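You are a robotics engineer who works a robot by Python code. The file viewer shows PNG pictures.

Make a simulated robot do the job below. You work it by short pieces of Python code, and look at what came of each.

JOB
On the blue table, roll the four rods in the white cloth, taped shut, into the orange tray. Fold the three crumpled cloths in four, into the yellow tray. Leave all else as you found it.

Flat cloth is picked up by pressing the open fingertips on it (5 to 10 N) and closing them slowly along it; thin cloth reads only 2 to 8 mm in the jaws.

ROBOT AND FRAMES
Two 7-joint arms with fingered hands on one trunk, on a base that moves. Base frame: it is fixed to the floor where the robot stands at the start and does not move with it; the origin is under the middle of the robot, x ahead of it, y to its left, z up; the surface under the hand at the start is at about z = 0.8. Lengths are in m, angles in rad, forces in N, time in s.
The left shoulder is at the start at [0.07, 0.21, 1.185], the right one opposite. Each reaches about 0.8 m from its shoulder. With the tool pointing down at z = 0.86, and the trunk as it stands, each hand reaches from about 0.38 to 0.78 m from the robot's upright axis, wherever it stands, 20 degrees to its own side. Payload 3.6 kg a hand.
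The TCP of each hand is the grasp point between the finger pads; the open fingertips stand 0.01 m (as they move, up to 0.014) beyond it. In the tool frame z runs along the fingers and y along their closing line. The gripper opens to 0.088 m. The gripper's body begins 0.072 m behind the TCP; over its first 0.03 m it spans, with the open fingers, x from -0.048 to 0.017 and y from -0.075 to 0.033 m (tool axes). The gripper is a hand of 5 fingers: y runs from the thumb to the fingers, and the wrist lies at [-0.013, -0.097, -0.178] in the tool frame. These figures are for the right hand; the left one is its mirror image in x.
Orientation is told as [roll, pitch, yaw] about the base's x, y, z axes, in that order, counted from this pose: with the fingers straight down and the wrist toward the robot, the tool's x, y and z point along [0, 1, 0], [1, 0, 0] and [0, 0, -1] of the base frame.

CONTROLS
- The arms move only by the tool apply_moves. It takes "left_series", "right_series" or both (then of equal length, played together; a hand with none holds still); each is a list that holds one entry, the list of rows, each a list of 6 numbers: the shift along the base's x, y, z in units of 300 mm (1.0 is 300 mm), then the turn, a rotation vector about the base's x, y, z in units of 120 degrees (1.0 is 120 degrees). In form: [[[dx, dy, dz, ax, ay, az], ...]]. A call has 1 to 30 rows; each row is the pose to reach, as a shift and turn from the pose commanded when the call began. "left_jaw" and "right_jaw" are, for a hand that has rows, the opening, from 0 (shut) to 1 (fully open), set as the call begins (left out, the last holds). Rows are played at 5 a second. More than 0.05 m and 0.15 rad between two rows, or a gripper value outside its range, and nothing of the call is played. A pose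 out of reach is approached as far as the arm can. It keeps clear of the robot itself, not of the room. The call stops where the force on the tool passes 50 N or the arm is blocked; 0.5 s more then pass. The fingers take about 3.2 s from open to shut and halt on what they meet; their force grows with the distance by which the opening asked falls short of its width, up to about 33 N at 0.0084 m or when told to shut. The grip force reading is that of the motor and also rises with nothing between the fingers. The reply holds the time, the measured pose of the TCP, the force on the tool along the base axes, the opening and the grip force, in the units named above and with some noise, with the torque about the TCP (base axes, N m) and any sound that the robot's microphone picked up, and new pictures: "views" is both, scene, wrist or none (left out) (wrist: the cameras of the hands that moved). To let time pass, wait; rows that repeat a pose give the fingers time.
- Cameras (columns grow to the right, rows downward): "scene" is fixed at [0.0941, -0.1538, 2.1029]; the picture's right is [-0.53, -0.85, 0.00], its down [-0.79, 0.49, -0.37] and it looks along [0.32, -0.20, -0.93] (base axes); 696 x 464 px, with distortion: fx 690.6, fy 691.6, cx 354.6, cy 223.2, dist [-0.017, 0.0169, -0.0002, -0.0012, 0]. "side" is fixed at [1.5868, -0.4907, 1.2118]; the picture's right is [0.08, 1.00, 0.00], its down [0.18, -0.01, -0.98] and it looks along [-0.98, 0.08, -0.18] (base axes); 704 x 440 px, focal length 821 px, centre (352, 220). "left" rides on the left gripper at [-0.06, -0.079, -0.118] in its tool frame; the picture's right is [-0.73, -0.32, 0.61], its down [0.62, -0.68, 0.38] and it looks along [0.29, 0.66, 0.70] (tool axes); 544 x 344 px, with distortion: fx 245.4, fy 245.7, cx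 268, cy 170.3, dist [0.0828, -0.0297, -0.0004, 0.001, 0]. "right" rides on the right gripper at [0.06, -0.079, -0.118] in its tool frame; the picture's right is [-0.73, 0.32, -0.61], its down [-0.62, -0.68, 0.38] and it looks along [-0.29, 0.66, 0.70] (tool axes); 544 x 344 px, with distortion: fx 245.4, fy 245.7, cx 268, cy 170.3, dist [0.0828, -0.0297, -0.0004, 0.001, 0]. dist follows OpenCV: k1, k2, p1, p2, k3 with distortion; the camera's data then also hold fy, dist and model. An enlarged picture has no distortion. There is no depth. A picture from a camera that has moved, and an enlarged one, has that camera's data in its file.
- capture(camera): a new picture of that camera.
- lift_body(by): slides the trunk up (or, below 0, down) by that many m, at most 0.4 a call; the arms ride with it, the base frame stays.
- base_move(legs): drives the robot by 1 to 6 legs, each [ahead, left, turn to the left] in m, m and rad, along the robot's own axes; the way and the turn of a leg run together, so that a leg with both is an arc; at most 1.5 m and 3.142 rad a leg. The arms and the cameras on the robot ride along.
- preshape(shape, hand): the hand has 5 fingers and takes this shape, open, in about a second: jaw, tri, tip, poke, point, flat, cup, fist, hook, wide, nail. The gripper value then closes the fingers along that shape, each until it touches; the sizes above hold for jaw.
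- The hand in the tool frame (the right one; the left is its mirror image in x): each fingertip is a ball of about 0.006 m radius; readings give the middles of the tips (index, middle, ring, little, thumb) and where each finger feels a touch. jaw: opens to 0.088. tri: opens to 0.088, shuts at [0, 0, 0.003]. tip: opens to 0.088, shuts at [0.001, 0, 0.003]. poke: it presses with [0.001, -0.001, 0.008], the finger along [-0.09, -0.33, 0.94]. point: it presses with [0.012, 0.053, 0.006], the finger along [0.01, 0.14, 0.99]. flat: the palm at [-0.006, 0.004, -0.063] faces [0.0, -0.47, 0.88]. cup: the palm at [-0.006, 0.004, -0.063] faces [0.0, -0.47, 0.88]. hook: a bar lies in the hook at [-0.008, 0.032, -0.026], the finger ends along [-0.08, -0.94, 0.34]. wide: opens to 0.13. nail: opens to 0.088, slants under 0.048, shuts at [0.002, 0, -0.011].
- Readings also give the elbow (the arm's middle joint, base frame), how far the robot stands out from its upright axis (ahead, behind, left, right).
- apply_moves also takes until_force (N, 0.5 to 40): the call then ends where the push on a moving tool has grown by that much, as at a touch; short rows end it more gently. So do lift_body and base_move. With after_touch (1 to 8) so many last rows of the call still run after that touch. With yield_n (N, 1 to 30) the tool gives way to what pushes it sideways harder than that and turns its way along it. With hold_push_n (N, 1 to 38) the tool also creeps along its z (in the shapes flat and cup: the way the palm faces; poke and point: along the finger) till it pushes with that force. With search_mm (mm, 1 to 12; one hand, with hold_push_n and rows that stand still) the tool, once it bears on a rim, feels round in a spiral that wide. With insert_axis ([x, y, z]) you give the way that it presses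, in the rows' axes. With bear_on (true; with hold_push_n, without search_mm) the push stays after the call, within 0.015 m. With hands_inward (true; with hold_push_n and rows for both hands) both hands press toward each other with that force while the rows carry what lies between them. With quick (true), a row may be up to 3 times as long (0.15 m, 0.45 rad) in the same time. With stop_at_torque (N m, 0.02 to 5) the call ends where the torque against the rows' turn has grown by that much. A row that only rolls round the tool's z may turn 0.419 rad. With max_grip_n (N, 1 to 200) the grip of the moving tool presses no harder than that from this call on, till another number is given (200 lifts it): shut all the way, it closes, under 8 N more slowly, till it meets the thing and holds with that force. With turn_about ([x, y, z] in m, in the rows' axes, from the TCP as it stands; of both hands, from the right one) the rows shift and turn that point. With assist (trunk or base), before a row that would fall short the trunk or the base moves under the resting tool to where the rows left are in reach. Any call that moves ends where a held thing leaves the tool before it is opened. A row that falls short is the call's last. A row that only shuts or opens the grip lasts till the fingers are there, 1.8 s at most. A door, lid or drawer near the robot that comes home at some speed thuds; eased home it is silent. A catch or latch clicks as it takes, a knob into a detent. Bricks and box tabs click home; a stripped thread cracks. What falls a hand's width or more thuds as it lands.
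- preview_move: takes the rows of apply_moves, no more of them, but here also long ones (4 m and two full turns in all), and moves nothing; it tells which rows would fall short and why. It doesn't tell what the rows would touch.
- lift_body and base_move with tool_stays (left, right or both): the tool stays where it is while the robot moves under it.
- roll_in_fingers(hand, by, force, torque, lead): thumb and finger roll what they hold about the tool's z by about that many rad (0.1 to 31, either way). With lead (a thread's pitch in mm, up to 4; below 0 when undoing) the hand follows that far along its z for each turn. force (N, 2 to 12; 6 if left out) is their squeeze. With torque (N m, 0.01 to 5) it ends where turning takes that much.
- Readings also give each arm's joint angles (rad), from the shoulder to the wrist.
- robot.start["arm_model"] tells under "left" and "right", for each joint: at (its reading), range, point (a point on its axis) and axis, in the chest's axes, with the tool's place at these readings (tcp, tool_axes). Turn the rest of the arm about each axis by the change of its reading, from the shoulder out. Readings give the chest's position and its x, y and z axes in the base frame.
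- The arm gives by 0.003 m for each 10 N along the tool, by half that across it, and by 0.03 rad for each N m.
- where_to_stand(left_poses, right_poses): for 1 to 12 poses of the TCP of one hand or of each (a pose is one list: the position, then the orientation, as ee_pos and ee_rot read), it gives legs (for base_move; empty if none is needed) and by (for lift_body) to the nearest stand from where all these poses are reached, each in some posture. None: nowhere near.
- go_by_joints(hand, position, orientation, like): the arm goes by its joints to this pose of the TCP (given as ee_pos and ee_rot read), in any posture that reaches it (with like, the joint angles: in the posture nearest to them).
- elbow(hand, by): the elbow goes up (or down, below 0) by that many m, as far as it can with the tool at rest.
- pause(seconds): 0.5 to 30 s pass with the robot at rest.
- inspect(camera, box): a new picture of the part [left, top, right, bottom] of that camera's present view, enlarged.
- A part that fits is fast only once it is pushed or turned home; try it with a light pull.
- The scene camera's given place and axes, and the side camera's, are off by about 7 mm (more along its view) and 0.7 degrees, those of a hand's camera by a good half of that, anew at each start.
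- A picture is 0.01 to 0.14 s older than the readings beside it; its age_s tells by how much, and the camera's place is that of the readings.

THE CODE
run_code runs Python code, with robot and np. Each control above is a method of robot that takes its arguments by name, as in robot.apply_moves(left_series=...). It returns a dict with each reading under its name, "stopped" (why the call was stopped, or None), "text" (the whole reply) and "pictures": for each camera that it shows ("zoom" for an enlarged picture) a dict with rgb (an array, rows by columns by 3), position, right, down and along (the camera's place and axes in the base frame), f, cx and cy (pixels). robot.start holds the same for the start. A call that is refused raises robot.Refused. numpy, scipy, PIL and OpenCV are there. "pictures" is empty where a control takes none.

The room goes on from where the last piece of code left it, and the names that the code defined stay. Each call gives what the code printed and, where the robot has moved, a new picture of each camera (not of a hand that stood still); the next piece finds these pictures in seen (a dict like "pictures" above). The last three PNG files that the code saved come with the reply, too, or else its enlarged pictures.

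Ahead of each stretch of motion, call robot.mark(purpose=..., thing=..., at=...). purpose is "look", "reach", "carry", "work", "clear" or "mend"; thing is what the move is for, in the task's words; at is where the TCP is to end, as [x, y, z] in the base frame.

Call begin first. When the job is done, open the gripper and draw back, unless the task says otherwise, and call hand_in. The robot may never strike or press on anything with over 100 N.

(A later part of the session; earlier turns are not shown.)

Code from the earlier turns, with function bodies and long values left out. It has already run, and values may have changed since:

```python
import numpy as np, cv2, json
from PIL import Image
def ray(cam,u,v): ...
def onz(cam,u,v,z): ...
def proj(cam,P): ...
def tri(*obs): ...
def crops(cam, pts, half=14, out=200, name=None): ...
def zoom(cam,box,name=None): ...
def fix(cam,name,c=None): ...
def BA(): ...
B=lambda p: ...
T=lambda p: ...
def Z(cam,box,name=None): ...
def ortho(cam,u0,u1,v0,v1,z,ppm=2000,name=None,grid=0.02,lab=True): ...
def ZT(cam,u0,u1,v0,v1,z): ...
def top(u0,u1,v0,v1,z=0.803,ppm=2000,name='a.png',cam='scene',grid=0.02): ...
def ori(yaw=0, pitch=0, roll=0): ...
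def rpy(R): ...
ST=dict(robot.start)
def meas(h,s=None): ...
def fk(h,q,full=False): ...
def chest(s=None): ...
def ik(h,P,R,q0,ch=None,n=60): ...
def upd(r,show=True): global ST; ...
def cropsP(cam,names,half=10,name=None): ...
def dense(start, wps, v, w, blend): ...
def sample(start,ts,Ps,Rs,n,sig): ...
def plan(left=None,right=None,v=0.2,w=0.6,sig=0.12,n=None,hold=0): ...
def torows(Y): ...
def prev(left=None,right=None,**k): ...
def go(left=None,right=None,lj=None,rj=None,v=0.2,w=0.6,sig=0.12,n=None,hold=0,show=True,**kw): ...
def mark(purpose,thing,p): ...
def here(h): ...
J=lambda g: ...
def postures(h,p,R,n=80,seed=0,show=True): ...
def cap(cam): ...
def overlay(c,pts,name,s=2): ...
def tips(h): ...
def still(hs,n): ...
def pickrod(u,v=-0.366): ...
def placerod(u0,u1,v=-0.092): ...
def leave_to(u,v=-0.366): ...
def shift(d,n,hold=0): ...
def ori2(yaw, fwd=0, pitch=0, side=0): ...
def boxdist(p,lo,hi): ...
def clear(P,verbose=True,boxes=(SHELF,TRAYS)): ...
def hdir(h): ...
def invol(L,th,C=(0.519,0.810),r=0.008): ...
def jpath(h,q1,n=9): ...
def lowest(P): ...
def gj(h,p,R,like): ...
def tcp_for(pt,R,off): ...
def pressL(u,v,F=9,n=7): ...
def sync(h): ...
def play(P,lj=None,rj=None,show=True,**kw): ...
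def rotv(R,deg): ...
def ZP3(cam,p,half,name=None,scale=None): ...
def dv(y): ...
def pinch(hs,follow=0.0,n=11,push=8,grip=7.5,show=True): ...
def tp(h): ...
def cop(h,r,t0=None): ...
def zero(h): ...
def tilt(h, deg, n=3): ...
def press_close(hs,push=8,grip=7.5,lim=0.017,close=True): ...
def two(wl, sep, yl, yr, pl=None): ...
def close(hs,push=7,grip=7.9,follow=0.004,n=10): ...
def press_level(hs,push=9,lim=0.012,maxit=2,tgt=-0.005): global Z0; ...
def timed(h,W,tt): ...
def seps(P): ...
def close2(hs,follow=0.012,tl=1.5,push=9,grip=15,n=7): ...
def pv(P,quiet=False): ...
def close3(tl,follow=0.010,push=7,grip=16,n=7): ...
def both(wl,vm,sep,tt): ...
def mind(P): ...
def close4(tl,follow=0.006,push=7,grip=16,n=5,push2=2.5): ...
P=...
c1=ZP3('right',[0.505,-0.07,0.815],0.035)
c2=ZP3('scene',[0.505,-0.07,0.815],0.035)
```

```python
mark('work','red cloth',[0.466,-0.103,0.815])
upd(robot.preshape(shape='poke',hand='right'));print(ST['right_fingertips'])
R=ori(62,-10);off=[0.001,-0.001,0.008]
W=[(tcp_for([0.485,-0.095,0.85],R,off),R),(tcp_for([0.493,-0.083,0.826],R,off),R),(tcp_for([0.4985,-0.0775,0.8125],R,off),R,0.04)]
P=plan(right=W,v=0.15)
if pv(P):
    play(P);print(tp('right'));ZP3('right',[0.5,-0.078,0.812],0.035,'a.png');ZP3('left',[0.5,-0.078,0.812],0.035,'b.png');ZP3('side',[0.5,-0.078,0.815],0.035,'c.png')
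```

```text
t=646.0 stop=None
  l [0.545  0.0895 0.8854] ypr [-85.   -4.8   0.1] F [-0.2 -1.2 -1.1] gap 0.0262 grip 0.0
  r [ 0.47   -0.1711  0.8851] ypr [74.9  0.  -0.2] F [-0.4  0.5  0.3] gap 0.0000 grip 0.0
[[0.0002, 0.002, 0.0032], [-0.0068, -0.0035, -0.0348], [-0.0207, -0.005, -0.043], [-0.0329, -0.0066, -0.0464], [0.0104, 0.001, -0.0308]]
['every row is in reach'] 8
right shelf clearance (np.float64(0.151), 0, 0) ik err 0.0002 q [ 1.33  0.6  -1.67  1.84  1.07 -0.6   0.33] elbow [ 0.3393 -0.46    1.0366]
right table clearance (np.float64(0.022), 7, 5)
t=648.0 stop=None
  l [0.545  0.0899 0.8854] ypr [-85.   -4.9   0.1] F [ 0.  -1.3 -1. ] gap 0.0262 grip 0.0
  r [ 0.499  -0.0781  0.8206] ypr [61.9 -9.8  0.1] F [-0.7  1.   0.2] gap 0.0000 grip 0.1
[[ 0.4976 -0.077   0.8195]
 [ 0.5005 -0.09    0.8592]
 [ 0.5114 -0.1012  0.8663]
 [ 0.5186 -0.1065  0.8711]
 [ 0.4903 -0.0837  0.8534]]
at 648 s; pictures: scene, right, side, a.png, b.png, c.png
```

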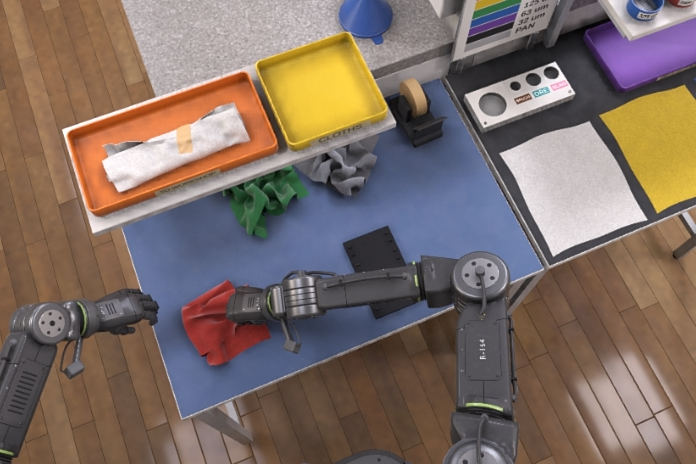

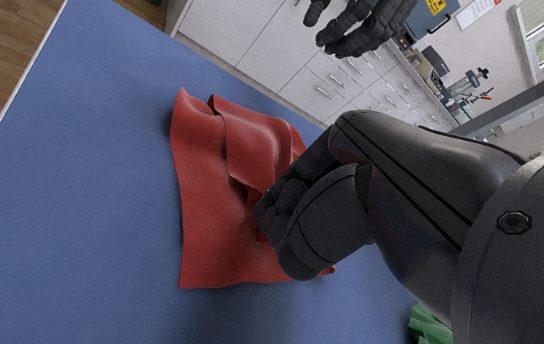

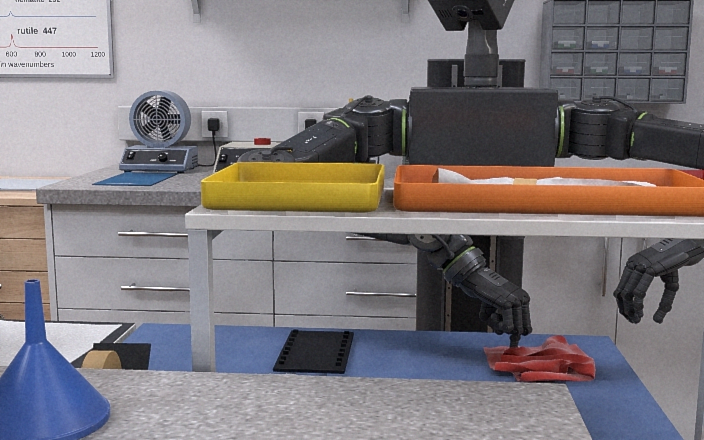

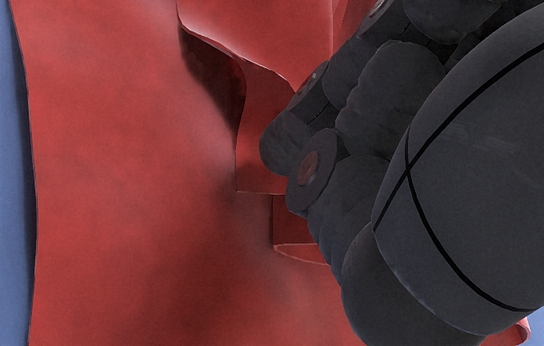

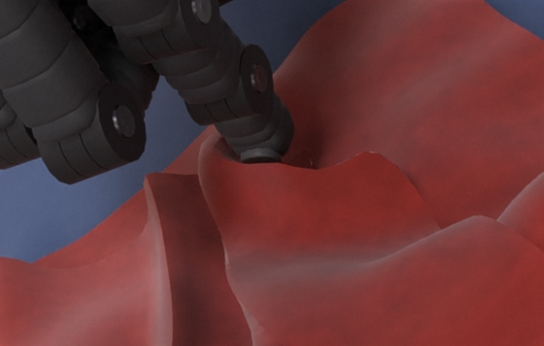

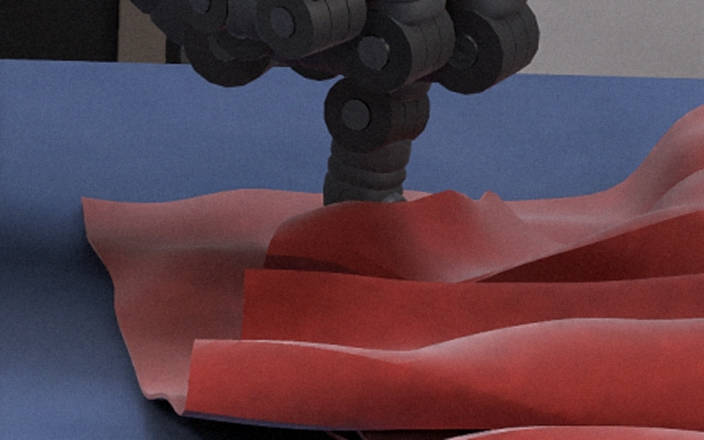

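```python
play({'right':shift(B([0.001,0.001,-0.008]),2)},show=False)
play(still(['right'],2),hold_push_n=2.5)
d=B([0.466-0.4985,-0.101+0.0765,0])
play({'right':shift(d,8)},hold_push_n=2.5)
print(tp('right')[0])
ZP3('right',[0.49,-0.08,0.812],0.05,'a.png');ZP3('left',[0.515,-0.05,0.812],0.07,'b.png');ZP3('side',[0.52,-0.05,0.82],0.06,'c.png')
```

```text
t=649.4 stop=None
  l [0.545  0.0897 0.8854] ypr [-85.   -4.9   0.1] F [ 0.2 -1.4 -1.2] gap 0.0262 grip 0.0
  r [ 0.5    -0.077   0.8112] ypr [61.9 -9.8  0.1] F [-0.5  0.4  0.4] gap 0.0000 grip 0.1
t=651.6 stop=None
  l [0.545  0.0896 0.8854] ypr [-85.   -4.9   0.1] F [ 0.4 -1.6 -1.1] gap 0.0262 grip 0.0
  r [ 0.4676 -0.1021  0.8098] ypr [61.9 -9.8  0.1] F [-0.   1.5  0.2] gap 0.0000 grip 0.1
[ 0.4658 -0.1021  0.8081]
at 652 s; pictures: scene, right, side, a.png, b.png, c.png
```

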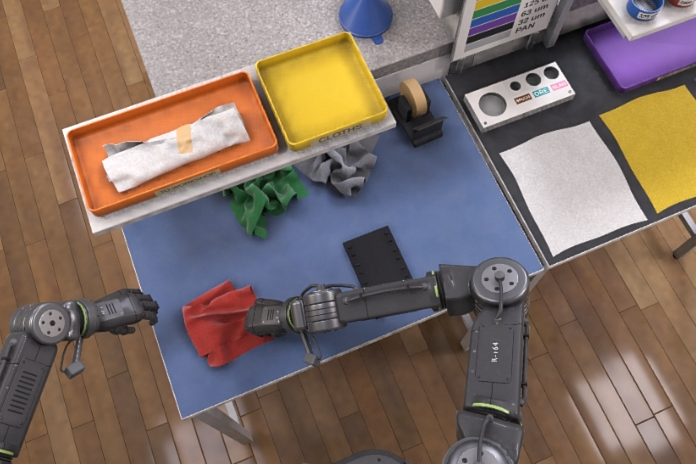

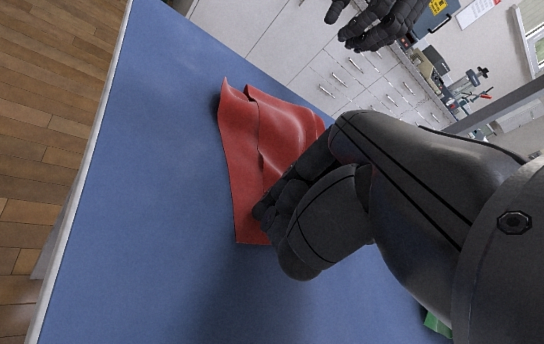

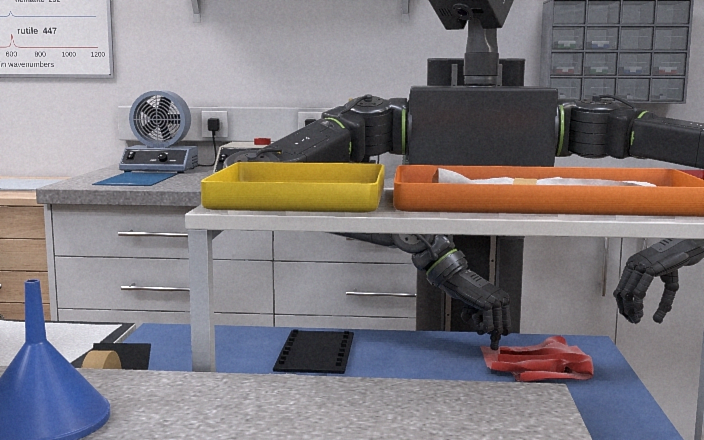

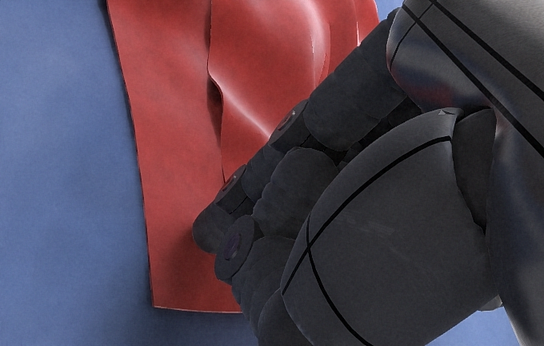

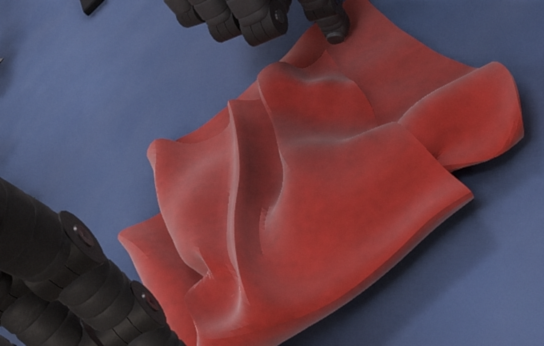

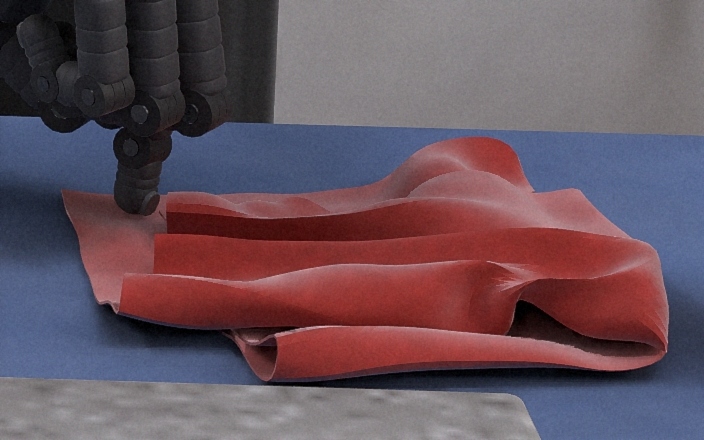

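```python
R=ori(62,-10)
mark('clear','red cloth',[0.45,-0.14,0.85])
go(right=[([0.466,-0.104,0.83],R),([0.45,-0.14,0.85],R)],v=0.15)
top(0.42,0.62,-0.16,0.06,z=0.808,name='a.png',ppm=4500);ZP3('right',[0.51,-0.06,0.812],0.06,'b.png');ZP3('side',[0.52,-0.05,0.82],0.06,'c.png')
```

```text
t=652.9 stop=None
  l [0.5451 0.0896 0.8854] ypr [-85.   -4.9   0.1] F [ 0.6 -1.3 -1.1] gap 0.0262 grip 0.0
  r [ 0.4497 -0.1401  0.8505] ypr [61.8 -9.9  0.1] F [-0.3  1.1 -0.6] gap 0.0000 grip 0.2
at 653 s; pictures: scene, right, side, a.png, b.png, c.png
```

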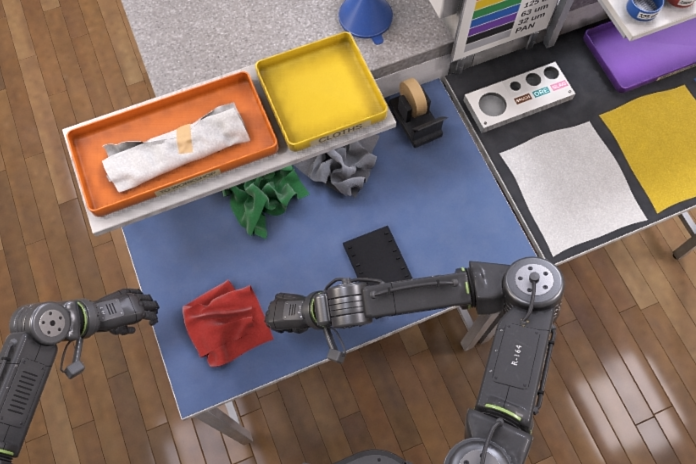

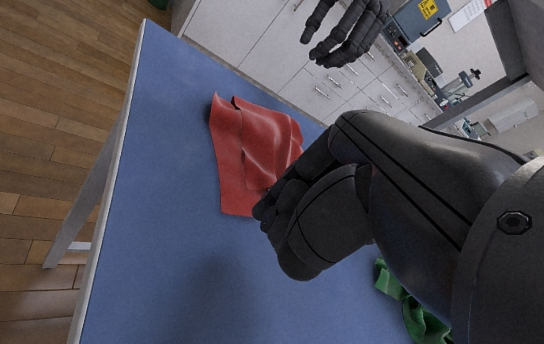

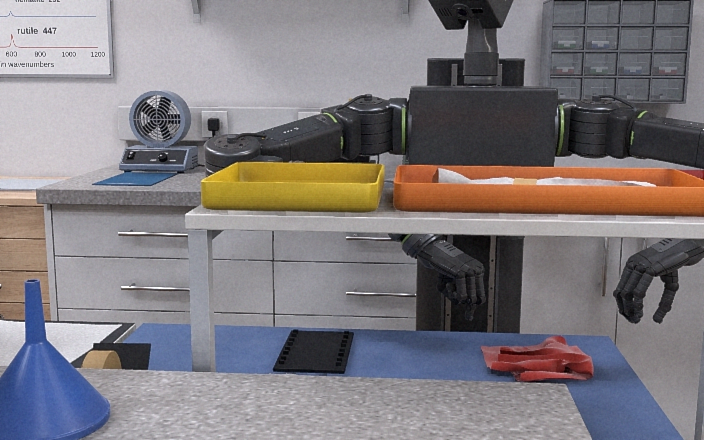

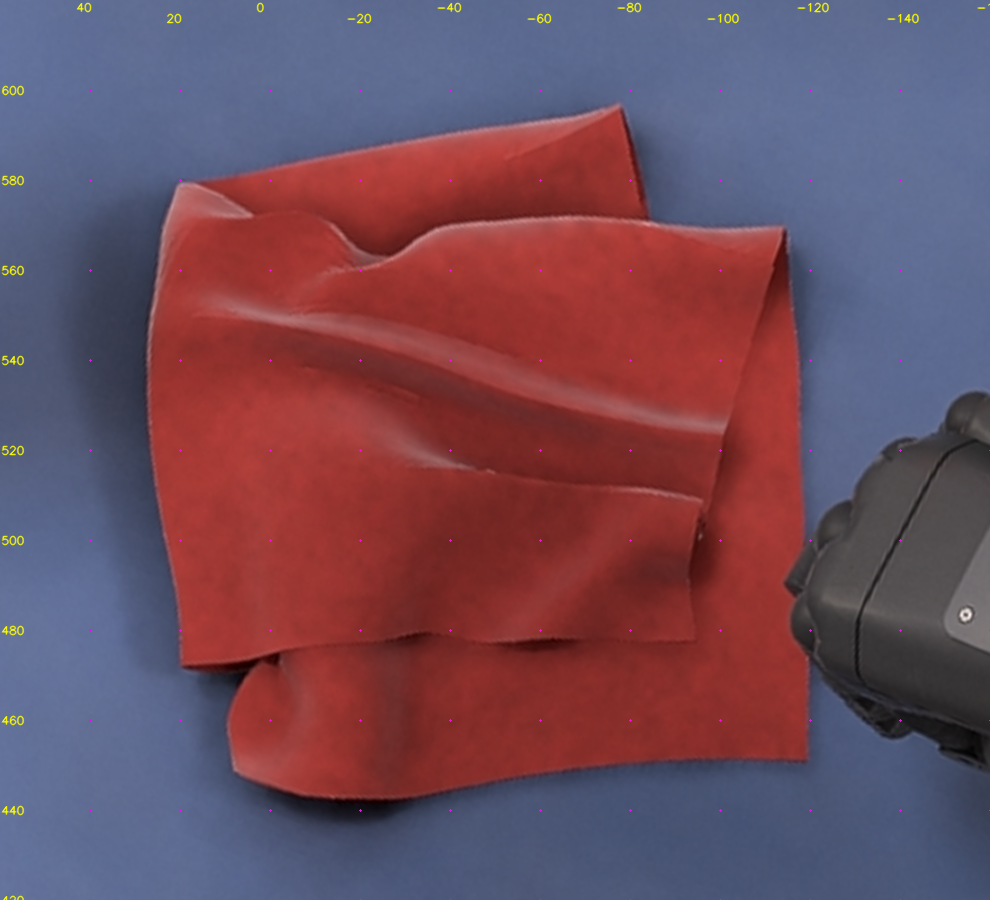

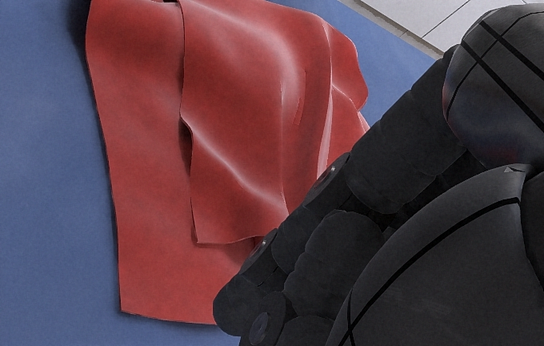

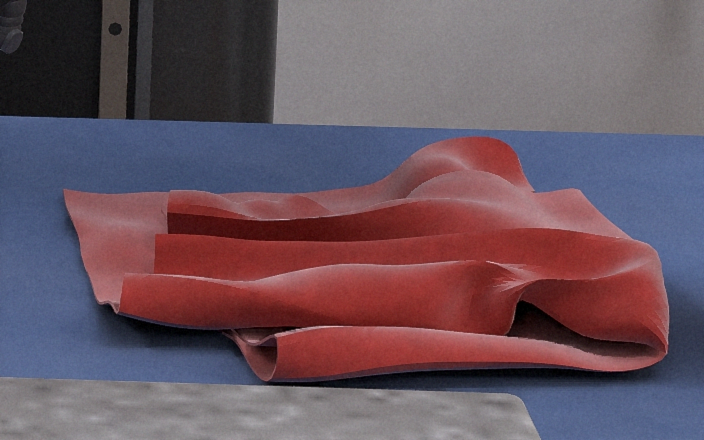

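```python
R=ori(62,-10);off=[0.001,-0.001,0.008]
RL=ori2(-90,8,9);fl=np.array(ST['left_fingertips'][0])
pl=tcp_for([0.553,-0.092,0.8115],RL,fl)
Lw=[(pl+[0,0.05,0.06],RL),(pl+[0,0,0.03],RL),(pl,RL,0.06)]
pr=tcp_for([0.485,-0.086,0.805],R,off)
Rw=[(pr+[-0.008,-0.008,0.03],R),(pr,R,0.05)]
P=plan(left=Lw,right=Rw,v=0.15);print(mind(P))
if pv(P) or min(mind(P))>0.008:
    mark('work','red cloth',pr+[-0.02,-0.015,0]);play(P)
    play(still(['left','right'],3),hold_push_n=3.5);print(tp('left'),tp('right')[0])
    ZP3('right',[0.49,-0.08,0.812],0.05,'a.png');ZP3('left',[0.53,-0.08,0.812],0.05,'b.png');ZP3('side',[0.52,-0.05,0.82],0.06,'c.png')
```

```text
[ 0.178  0.15   0.111  0.073  0.04   0.02   0.008  0.    -0.003 -0.005 -0.006]
['every row is in reach'] 11
left shelf clearance (np.float64(0.062), 3, 0) ik err 0.0002 q [ 1.47  0.44 -1.73  1.44  1.7  -0.88 -0.69] elbow [0.3661 0.2173 1.072 ]
right shelf clearance (np.float64(0.182), 5, 0) ik err 0.0002 q [ 1.27  0.64 -1.64  1.89  1.   -0.61  0.34] elbow [ 0.3292 -0.4704  1.0268]
hands apart -0.004 10
left table clearance (np.float64(0.008), 10, 5)
right table clearance (np.float64(0.015), 10, 5)
at 653 s; pictures: scene, side
```

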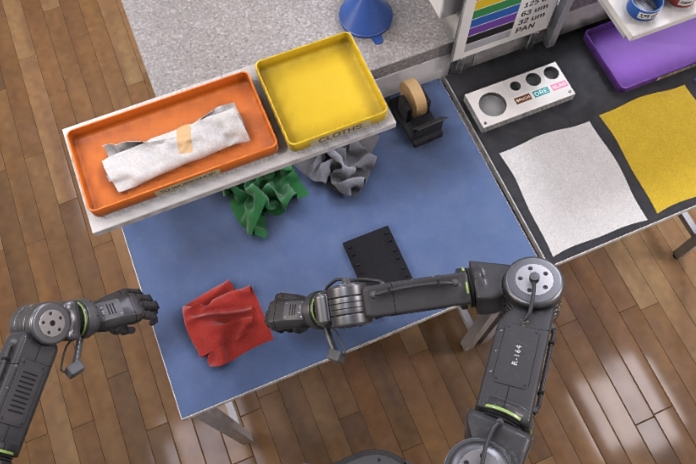

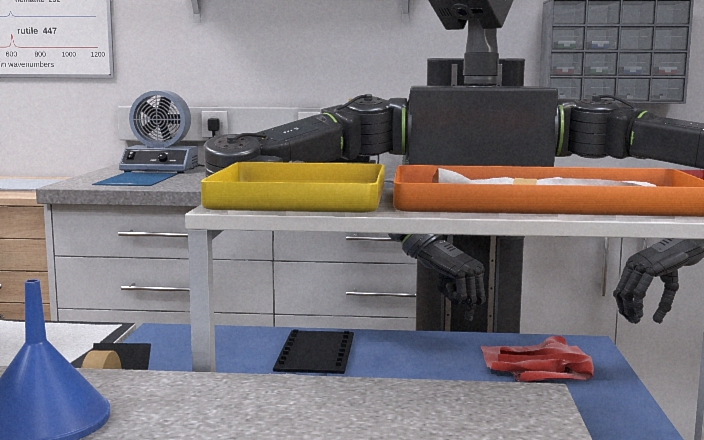

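```python
R=ori2(55,16,-10)
RL=ori2(-92,3,7)
pl=tcp_for([0.553,-0.090,0.8115],RL,fl)
Lw=[(pl+[0,0.05,0.06],RL),(pl+[0,0,0.03],RL),(pl,RL,0.06)]
pr=tcp_for([0.485,-0.086,0.805],R,off)
Rw=[(pr+[-0.008,-0.008,0.03],R),(pr,R,0.05)]
P=plan(left=Lw,right=Rw,v=0.15);print(mind(P))
if pv(P) and min(mind(P))>0.008:
    mark('work','red cloth',pr+[-0.02,-0.015,0]);play(P)
    play(still(['left','right'],3),hold_push_n=3.5);print(tp('left'),tp('right')[0])
    ZP3('right',[0.49,-0.08,0.812],0.05,'a.png');ZP3('left',[0.53,-0.08,0.812],0.05,'b.png');ZP3('side',[0.52,-0.05,0.82],0.06,'c.png')
```

```text
[0.18  0.154 0.121 0.09  0.065 0.048 0.036 0.031 0.028 0.027 0.027]
['every row is in reach'] 11
left shelf clearance (np.float64(0.043), 5, 0) ik err 0.0002 q [ 1.44  0.42 -1.69  1.33  1.84 -0.96 -0.84] elbow [0.3675 0.2104 1.0641]
right shelf clearance (np.float64(0.205), 3, 3) ik err 0.0001 q [ 1.05  0.67 -1.53  2.06  0.31 -0.76  0.69] elbow [ 0.3033 -0.4782  0.9799]
hands apart 0.008 10
left table clearance (np.float64(0.008), 10, 5)
right table clearance (np.float64(0.021), 10, 5)
t=656.1 stop=None
  l [ 0.5587 -0.073   0.8181] ypr [-91.6   7.    3.2] F [-0.7 -0.4  0. ] gap 0.0262 grip 0.1
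  r [ 0.4834 -0.0868  0.8131] ypr [ 58.4 -18.8 -14. ] F [-0.9  1.3  0.3] gap 0.0000 grip 0.0
t=657.3 stop=None
  l [ 0.559  -0.0724  0.8141] ypr [-91.6   6.9   3.2] F [-1.1 -0.4  0.6] gap 0.0262 grip 0.0
  r [ 0.4842 -0.0866  0.8103] ypr [ 58.4 -18.8 -14. ] F [-1.1  1.7  2.4] gap 0.0000 grip 0.1
[[ 0.5538 -0.0894  0.8083]
 [ 0.5683 -0.0915  0.8087]
 [ 0.5816 -0.0919  0.8123]
 [ 0.5935 -0.0958  0.8228]
 [ 0.5596 -0.0523  0.8134]] [ 0.4829 -0.0857  0.8072]
at 657 s; pictures: scene, right, left, side, a.png, b.png, c.png
```

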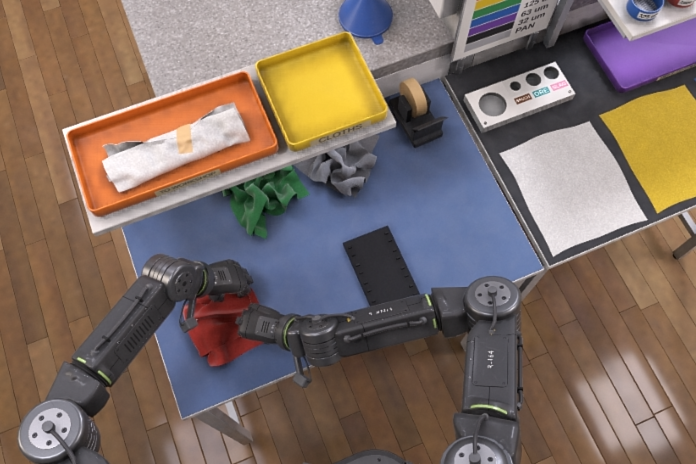

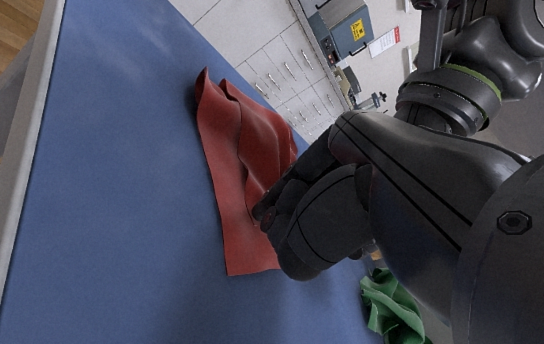

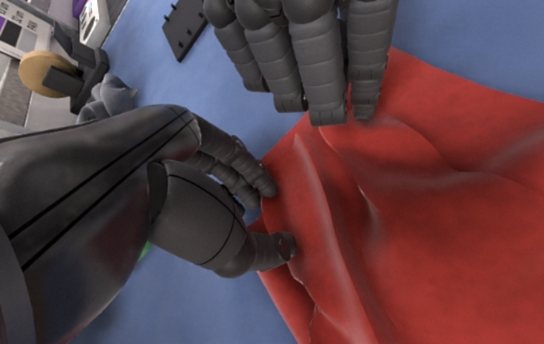

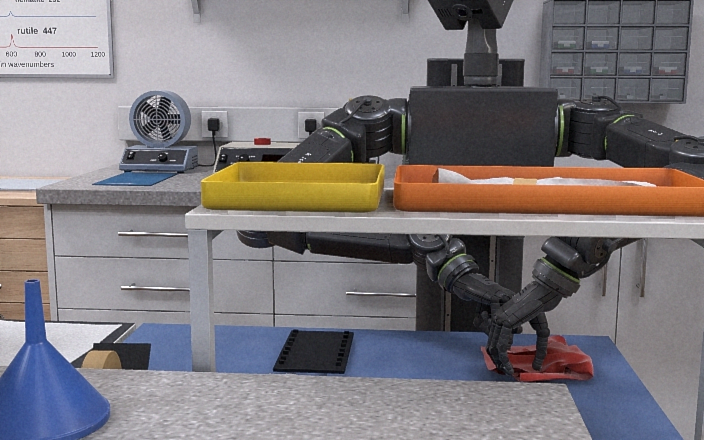

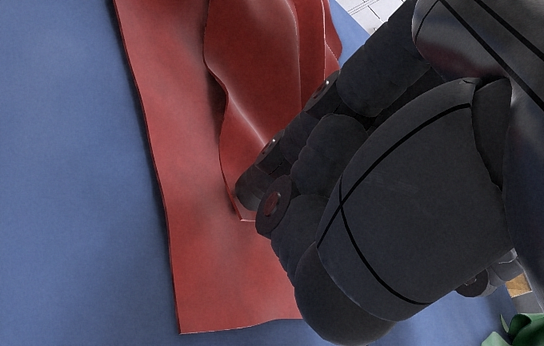

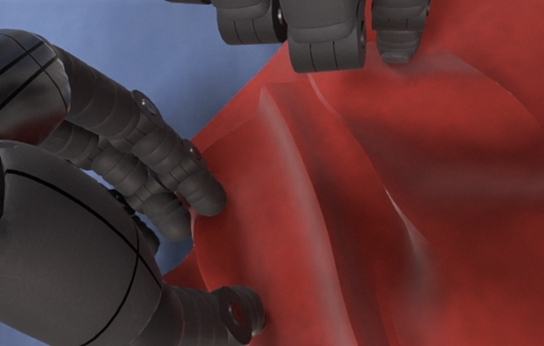

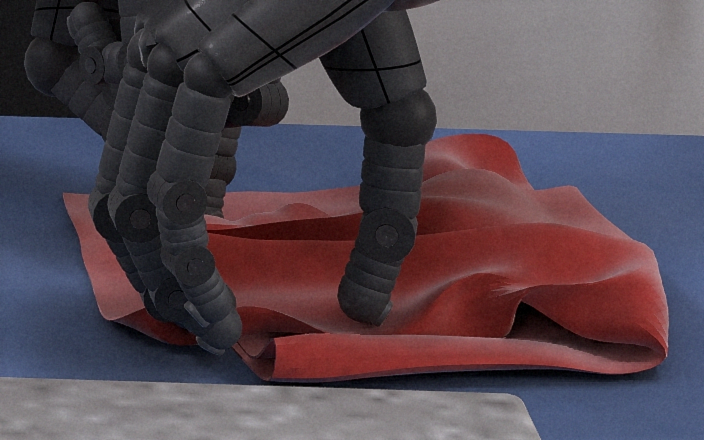

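```python
def lead(Y,k): return np.vstack([np.zeros((k,6)),Y])
P={'left':lead(shift(B([0.014,0.002,0]),7,1),1),'right':lead(shift(B([-0.021,-0.012,0]),7,1),1)}
play(P,hold_push_n=3.5);print(tp('left')[0],tp('right')[0])
ZP3('right',[0.49,-0.08,0.812],0.05,'a.png');ZP3('left',[0.53,-0.08,0.812],0.05,'b.png');ZP3('side',[0.52,-0.05,0.82],0.06,'c.png')
```

```text
t=659.4 stop=None
  l [ 0.5712 -0.0706  0.8138] ypr [-91.7   6.8   3. ] F [-3.4 -2.5  2.2] gap 0.0258 grip 0.0
  r [ 0.4639 -0.0994  0.8095] ypr [ 58.4 -18.9 -14.2] F [1.  1.9 4.1] gap 0.0000 grip 0.1
[ 0.566  -0.0892  0.8092] [ 0.4629 -0.0987  0.8069]
at 660 s; pictures: scene, right, left, side, a.png, b.png, c.png
```

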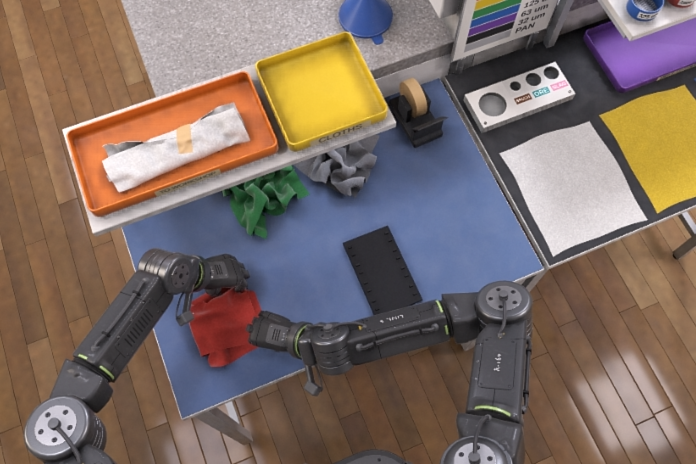

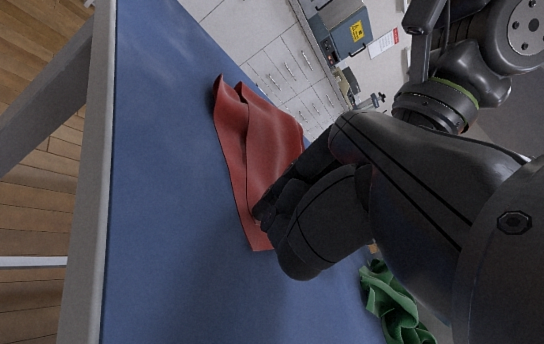

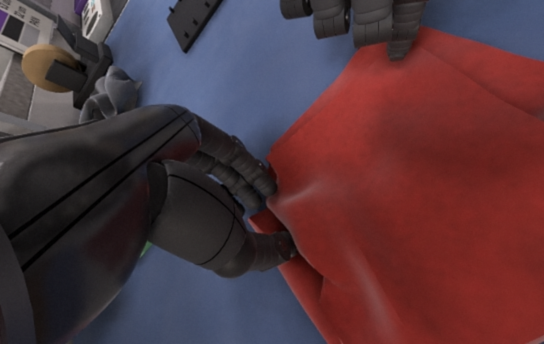

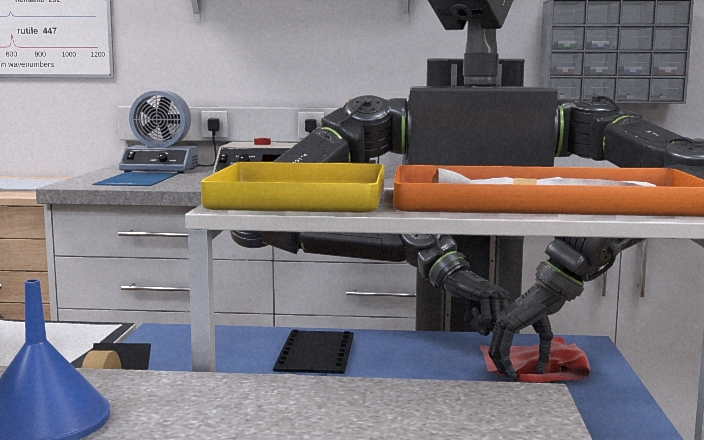

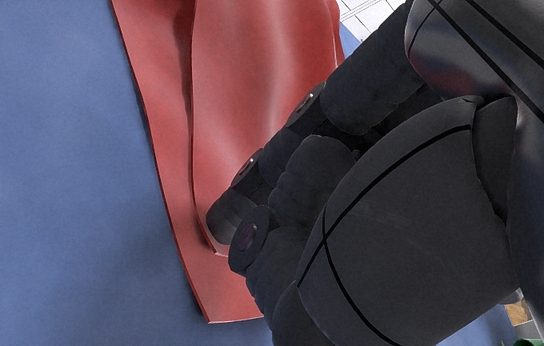

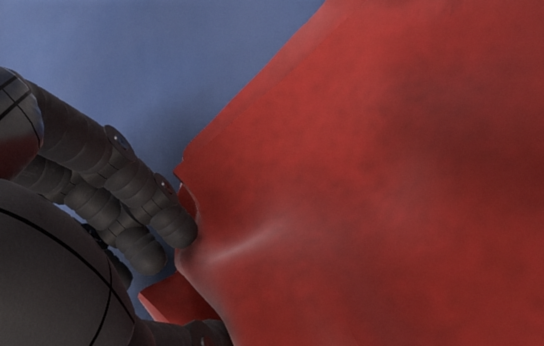

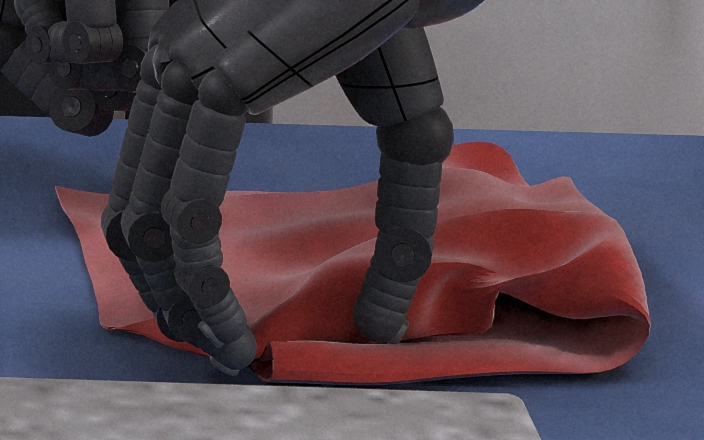

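```python
pl=here('left');pr=here('right')
P=plan(left=[(pl+[0,0.003,0.04],RL),([0.55,0.10,0.90],ori(-80,0))],right=[(pr+[-0.003,-0.003,0.035],R),([0.46,-0.15,0.885],ori(75,-3))],v=0.2)
print(mind(P))
if pv(P):
    mark('clear','red cloth',[0.46,-0.15,0.885]);play(P)
    upd(robot.preshape(shape='jaw',hand='right'))
    top(0.42,0.62,-0.16,0.06,z=0.808,name='a.png',ppm=4500);ZP3('left',[0.52,-0.04,0.812],0.08,'b.png');ZP3('side',[0.52,-0.05,0.82],0.06,'c.png')
```

```text
[0.063 0.066 0.077 0.099 0.128 0.16  0.186 0.195]
['every row is in reach'] 8
left shelf clearance (np.float64(0.033), 1, 0) ik err 0.0001 q [ 1.49  0.91 -1.54  1.5   2.03 -1.11 -0.93] elbow [0.2877 0.3356 1.089 ]
right shelf clearance (np.float64(0.162), 7, 0) ik err 0.0002 q [ 1.54  0.81 -1.7   1.99  1.61 -0.75 -0.18] elbow [ 0.3101 -0.5125  1.0969]
hands apart 0.037 0
left table clearance (np.float64(0.012), 0, 5)
right table clearance (np.float64(0.025), 0, 5)
t=662.0 stop=None
  l [0.5513 0.101  0.9002] ypr [-80.    0.1  -0.2] F [-0.1 -0.7 -1. ] gap 0.0253 grip 0.1
  r [ 0.4593 -0.1495  0.8841] ypr [74.9 -3.2  0.2] F [-0.5  0.8 -0.4] gap 0.0000 grip 0.1
t=662.9 stop=None
  l [0.5512 0.1007 0.8994] ypr [-80.    0.1  -0.2] F [-0.  -0.6 -0.7] gap 0.0253 grip 0.0
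  r [ 0.4593 -0.1495  0.884 ] ypr [74.9 -3.2  0.2] F [-0.4  0.7 -0.2] gap 0.0797 grip 0.0
at 663 s; pictures: scene, right, left, side, a.png, b.png, c.png
```

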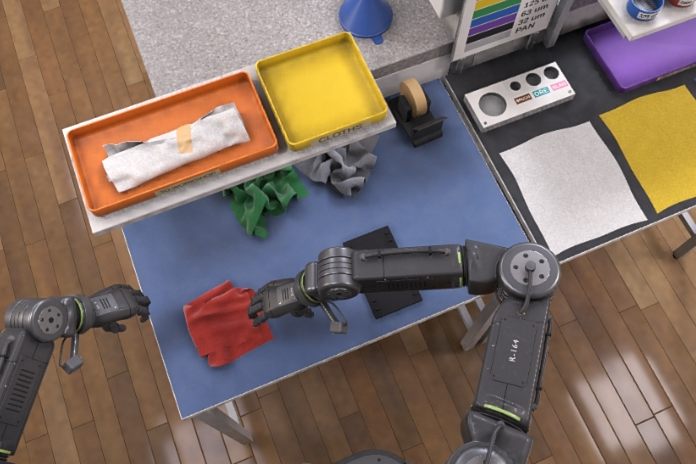

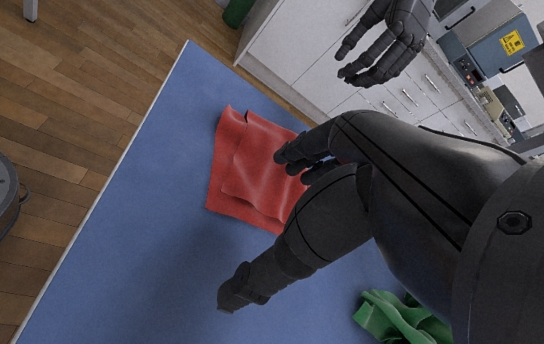

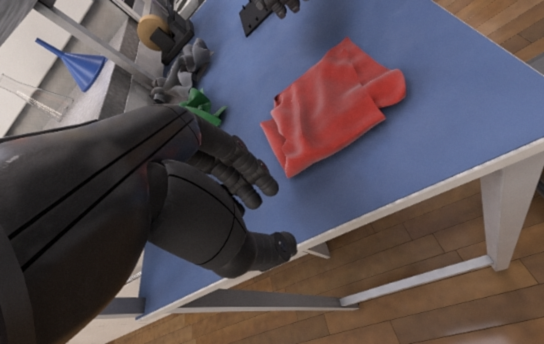

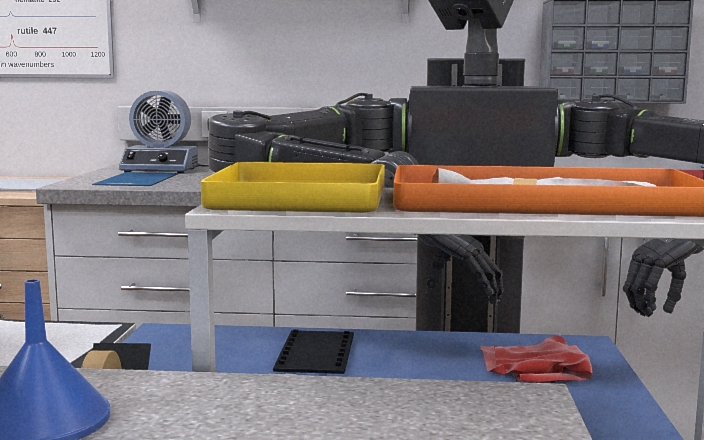

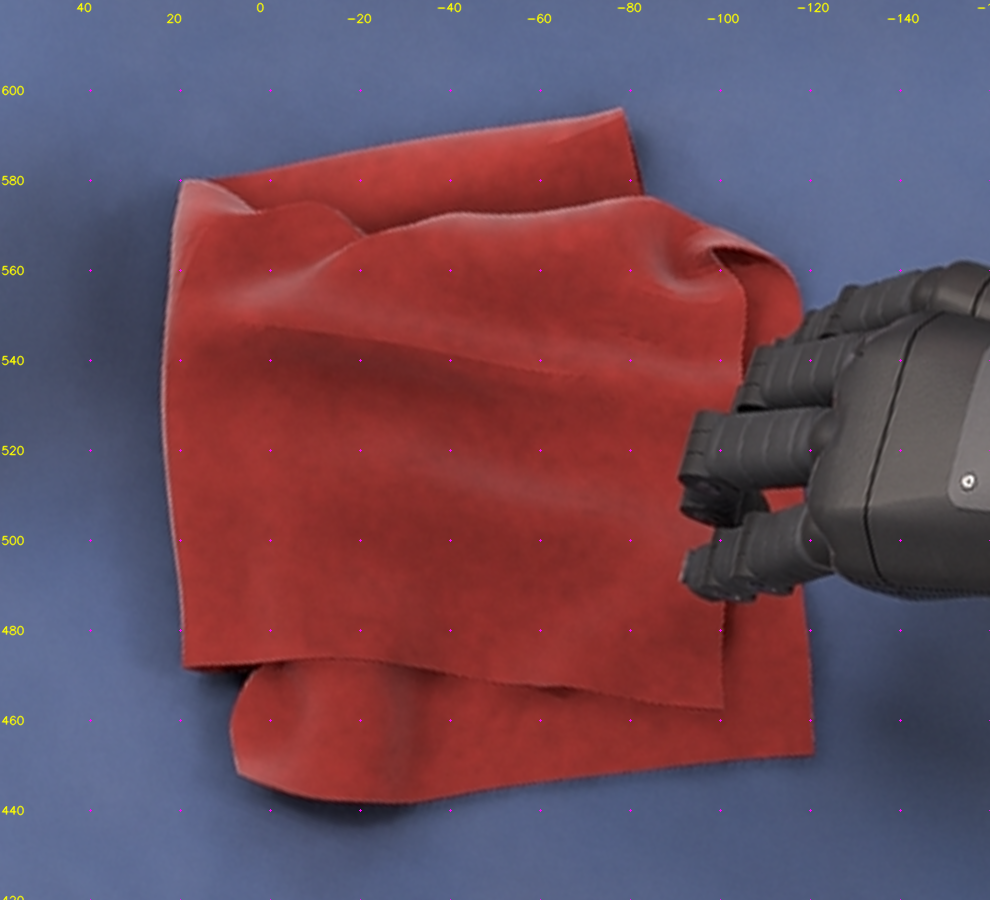

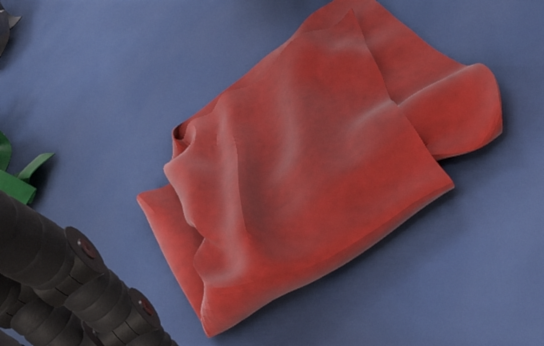

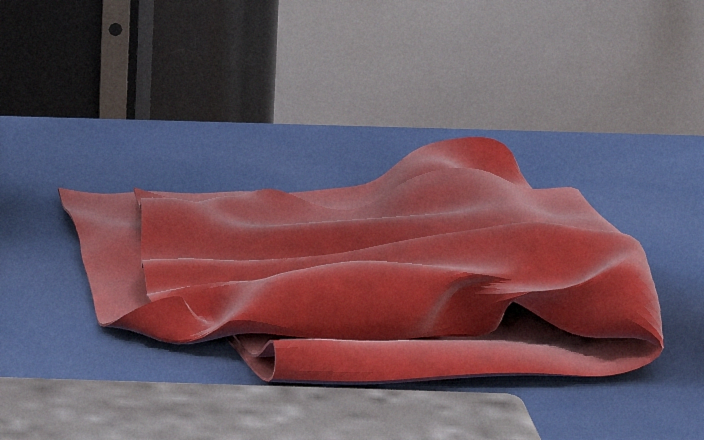

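```python
Rg=ori(88,4)
W=[([0.50,-0.04,0.885],ori(85,2)),([0.517,0.013,0.862],Rg),([0.517,0.013,0.835],Rg)]
P=plan(right=W,v=0.18)
if pv(P):
    mark('reach','red cloth',[0.517,0.013,0.812]);play(P,rj=J(0.040))
    print(tp('right'));ZP3('right',[0.517,0.013,0.815],0.05,'a.png');ZP3('left',[0.517,0.013,0.815],0.05,'b.png');ZP3('side',[0.517,0.0,0.82],0.05,'c.png')
print(robot.start['arm_model']['right'] if isinstance(robot.start['arm_model']['right'],dict) and False else '')
```

```text
['every row is in reach'] 8
right shelf clearance (np.float64(0.082), 6, 0) ik err 0.0001 q [ 1.44  0.14 -1.66  1.28  1.73 -0.9  -0.49] elbow [ 0.3838 -0.3233  1.0632]
right table clearance (np.float64(0.027), 7, 5)
t=665.4 stop=None
  l [0.5514 0.1005 0.8996] ypr [-80.    0.1  -0.2] F [ 0.1 -1.2 -0.7] gap 0.0253 grip 0.0
  r [0.5167 0.0135 0.8344] ypr [87.8  4.1  0.2] F [ 0.3 -0.1  0.4] gap 0.0399 grip 0.1
[[ 0.512   0.0394  0.8298]
 [ 0.5269  0.0383  0.8295]
 [ 0.5402  0.0388  0.8314]
 [ 0.5539  0.0407  0.8423]
 [ 0.5165 -0.0131  0.8336]]
at 665 s; pictures: scene, right, side, a.png, b.png, c.png
```

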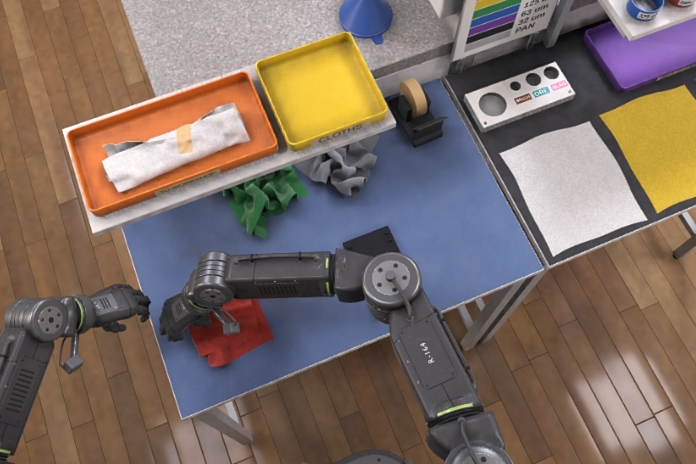

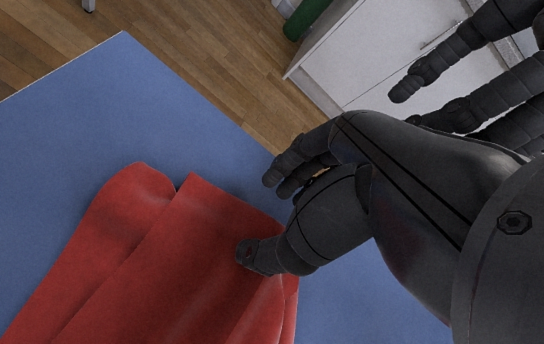

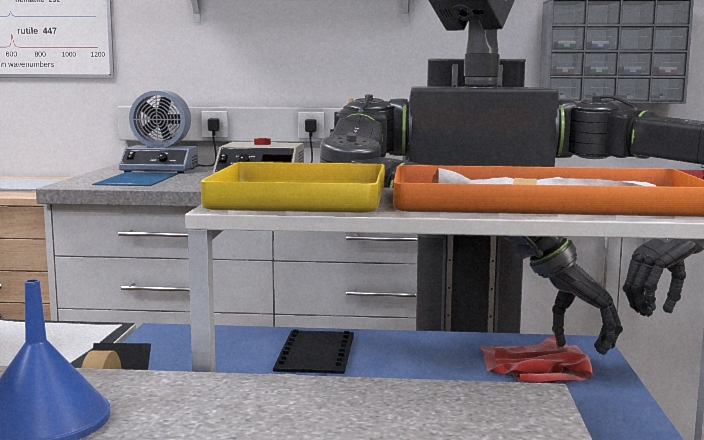

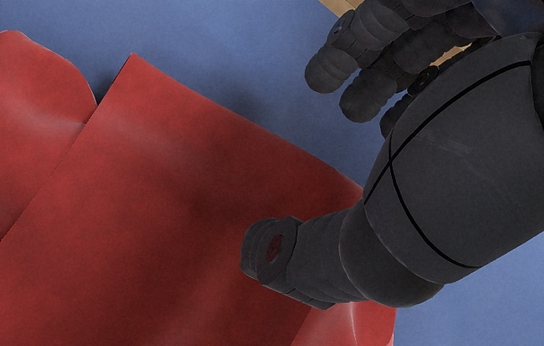

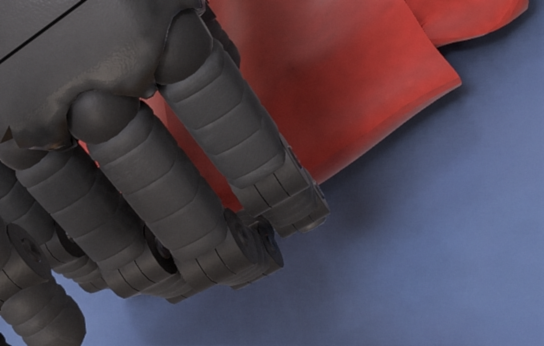

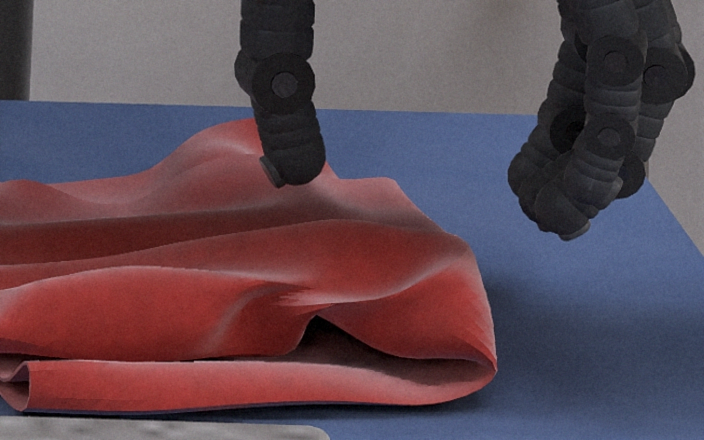

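```python
P=plan(left=[([0.53,0.14,0.91],ori(-75,0))],right=[([0.517,0.013,0.812],ori(88,3))],v=0.08)
play(P,show=False)
r=press_level(['right'],push=3,lim=1,maxit=0);print(tp('right'))
ZP3('side',[0.517,0.0,0.82],0.05,'a.png')
mark('work','red cloth',[0.517,-0.003,0.812])
r=play({'right':shift(-hdir('right')*0.016,6,1)},rj=0,hold_push_n=2.5,max_grip_n=14)
print(ST['right_fingertips'])
ZP3('right',[0.517,-0.003,0.815],0.05,'b.png');ZP3('side',[0.517,0.0,0.82],0.05,'c.png')
```

```text
cop {'right': (array([0.0016, 0.0443]), np.float64(-3.2))} [[[0.0078, 0.0275, 0.0107], None, None, None, None]]
[[ 0.5121  0.0385  0.8072]
 [ 0.527   0.0374  0.807 ]
 [ 0.5403  0.0379  0.809 ]
 [ 0.5539  0.0396  0.82  ]
 [ 0.5166 -0.014   0.8101]]
t=670.1 stop=None
  l [0.5295 0.1399 0.9099] ypr [-75.    0.   -0.2] F [-0.  -1.  -0.1] gap 0.0253 grip 0.1
  r [ 0.5155 -0.0024  0.8133] ypr [87.9  3.  -0.1] F [-1.4  3.2  6. ] gap 0.0000 grip 12.2
[[0.007, 0.0052, 0.004], [-0.0098, 0.0033, 0.0046], [-0.0231, -0.0008, 0.0009], [-0.0343, -0.0007, -0.0107], [-0.0001, -0.0094, 0.0042]]
at 671 s; pictures: scene, right, left, side, a.png, b.png, c.png
```

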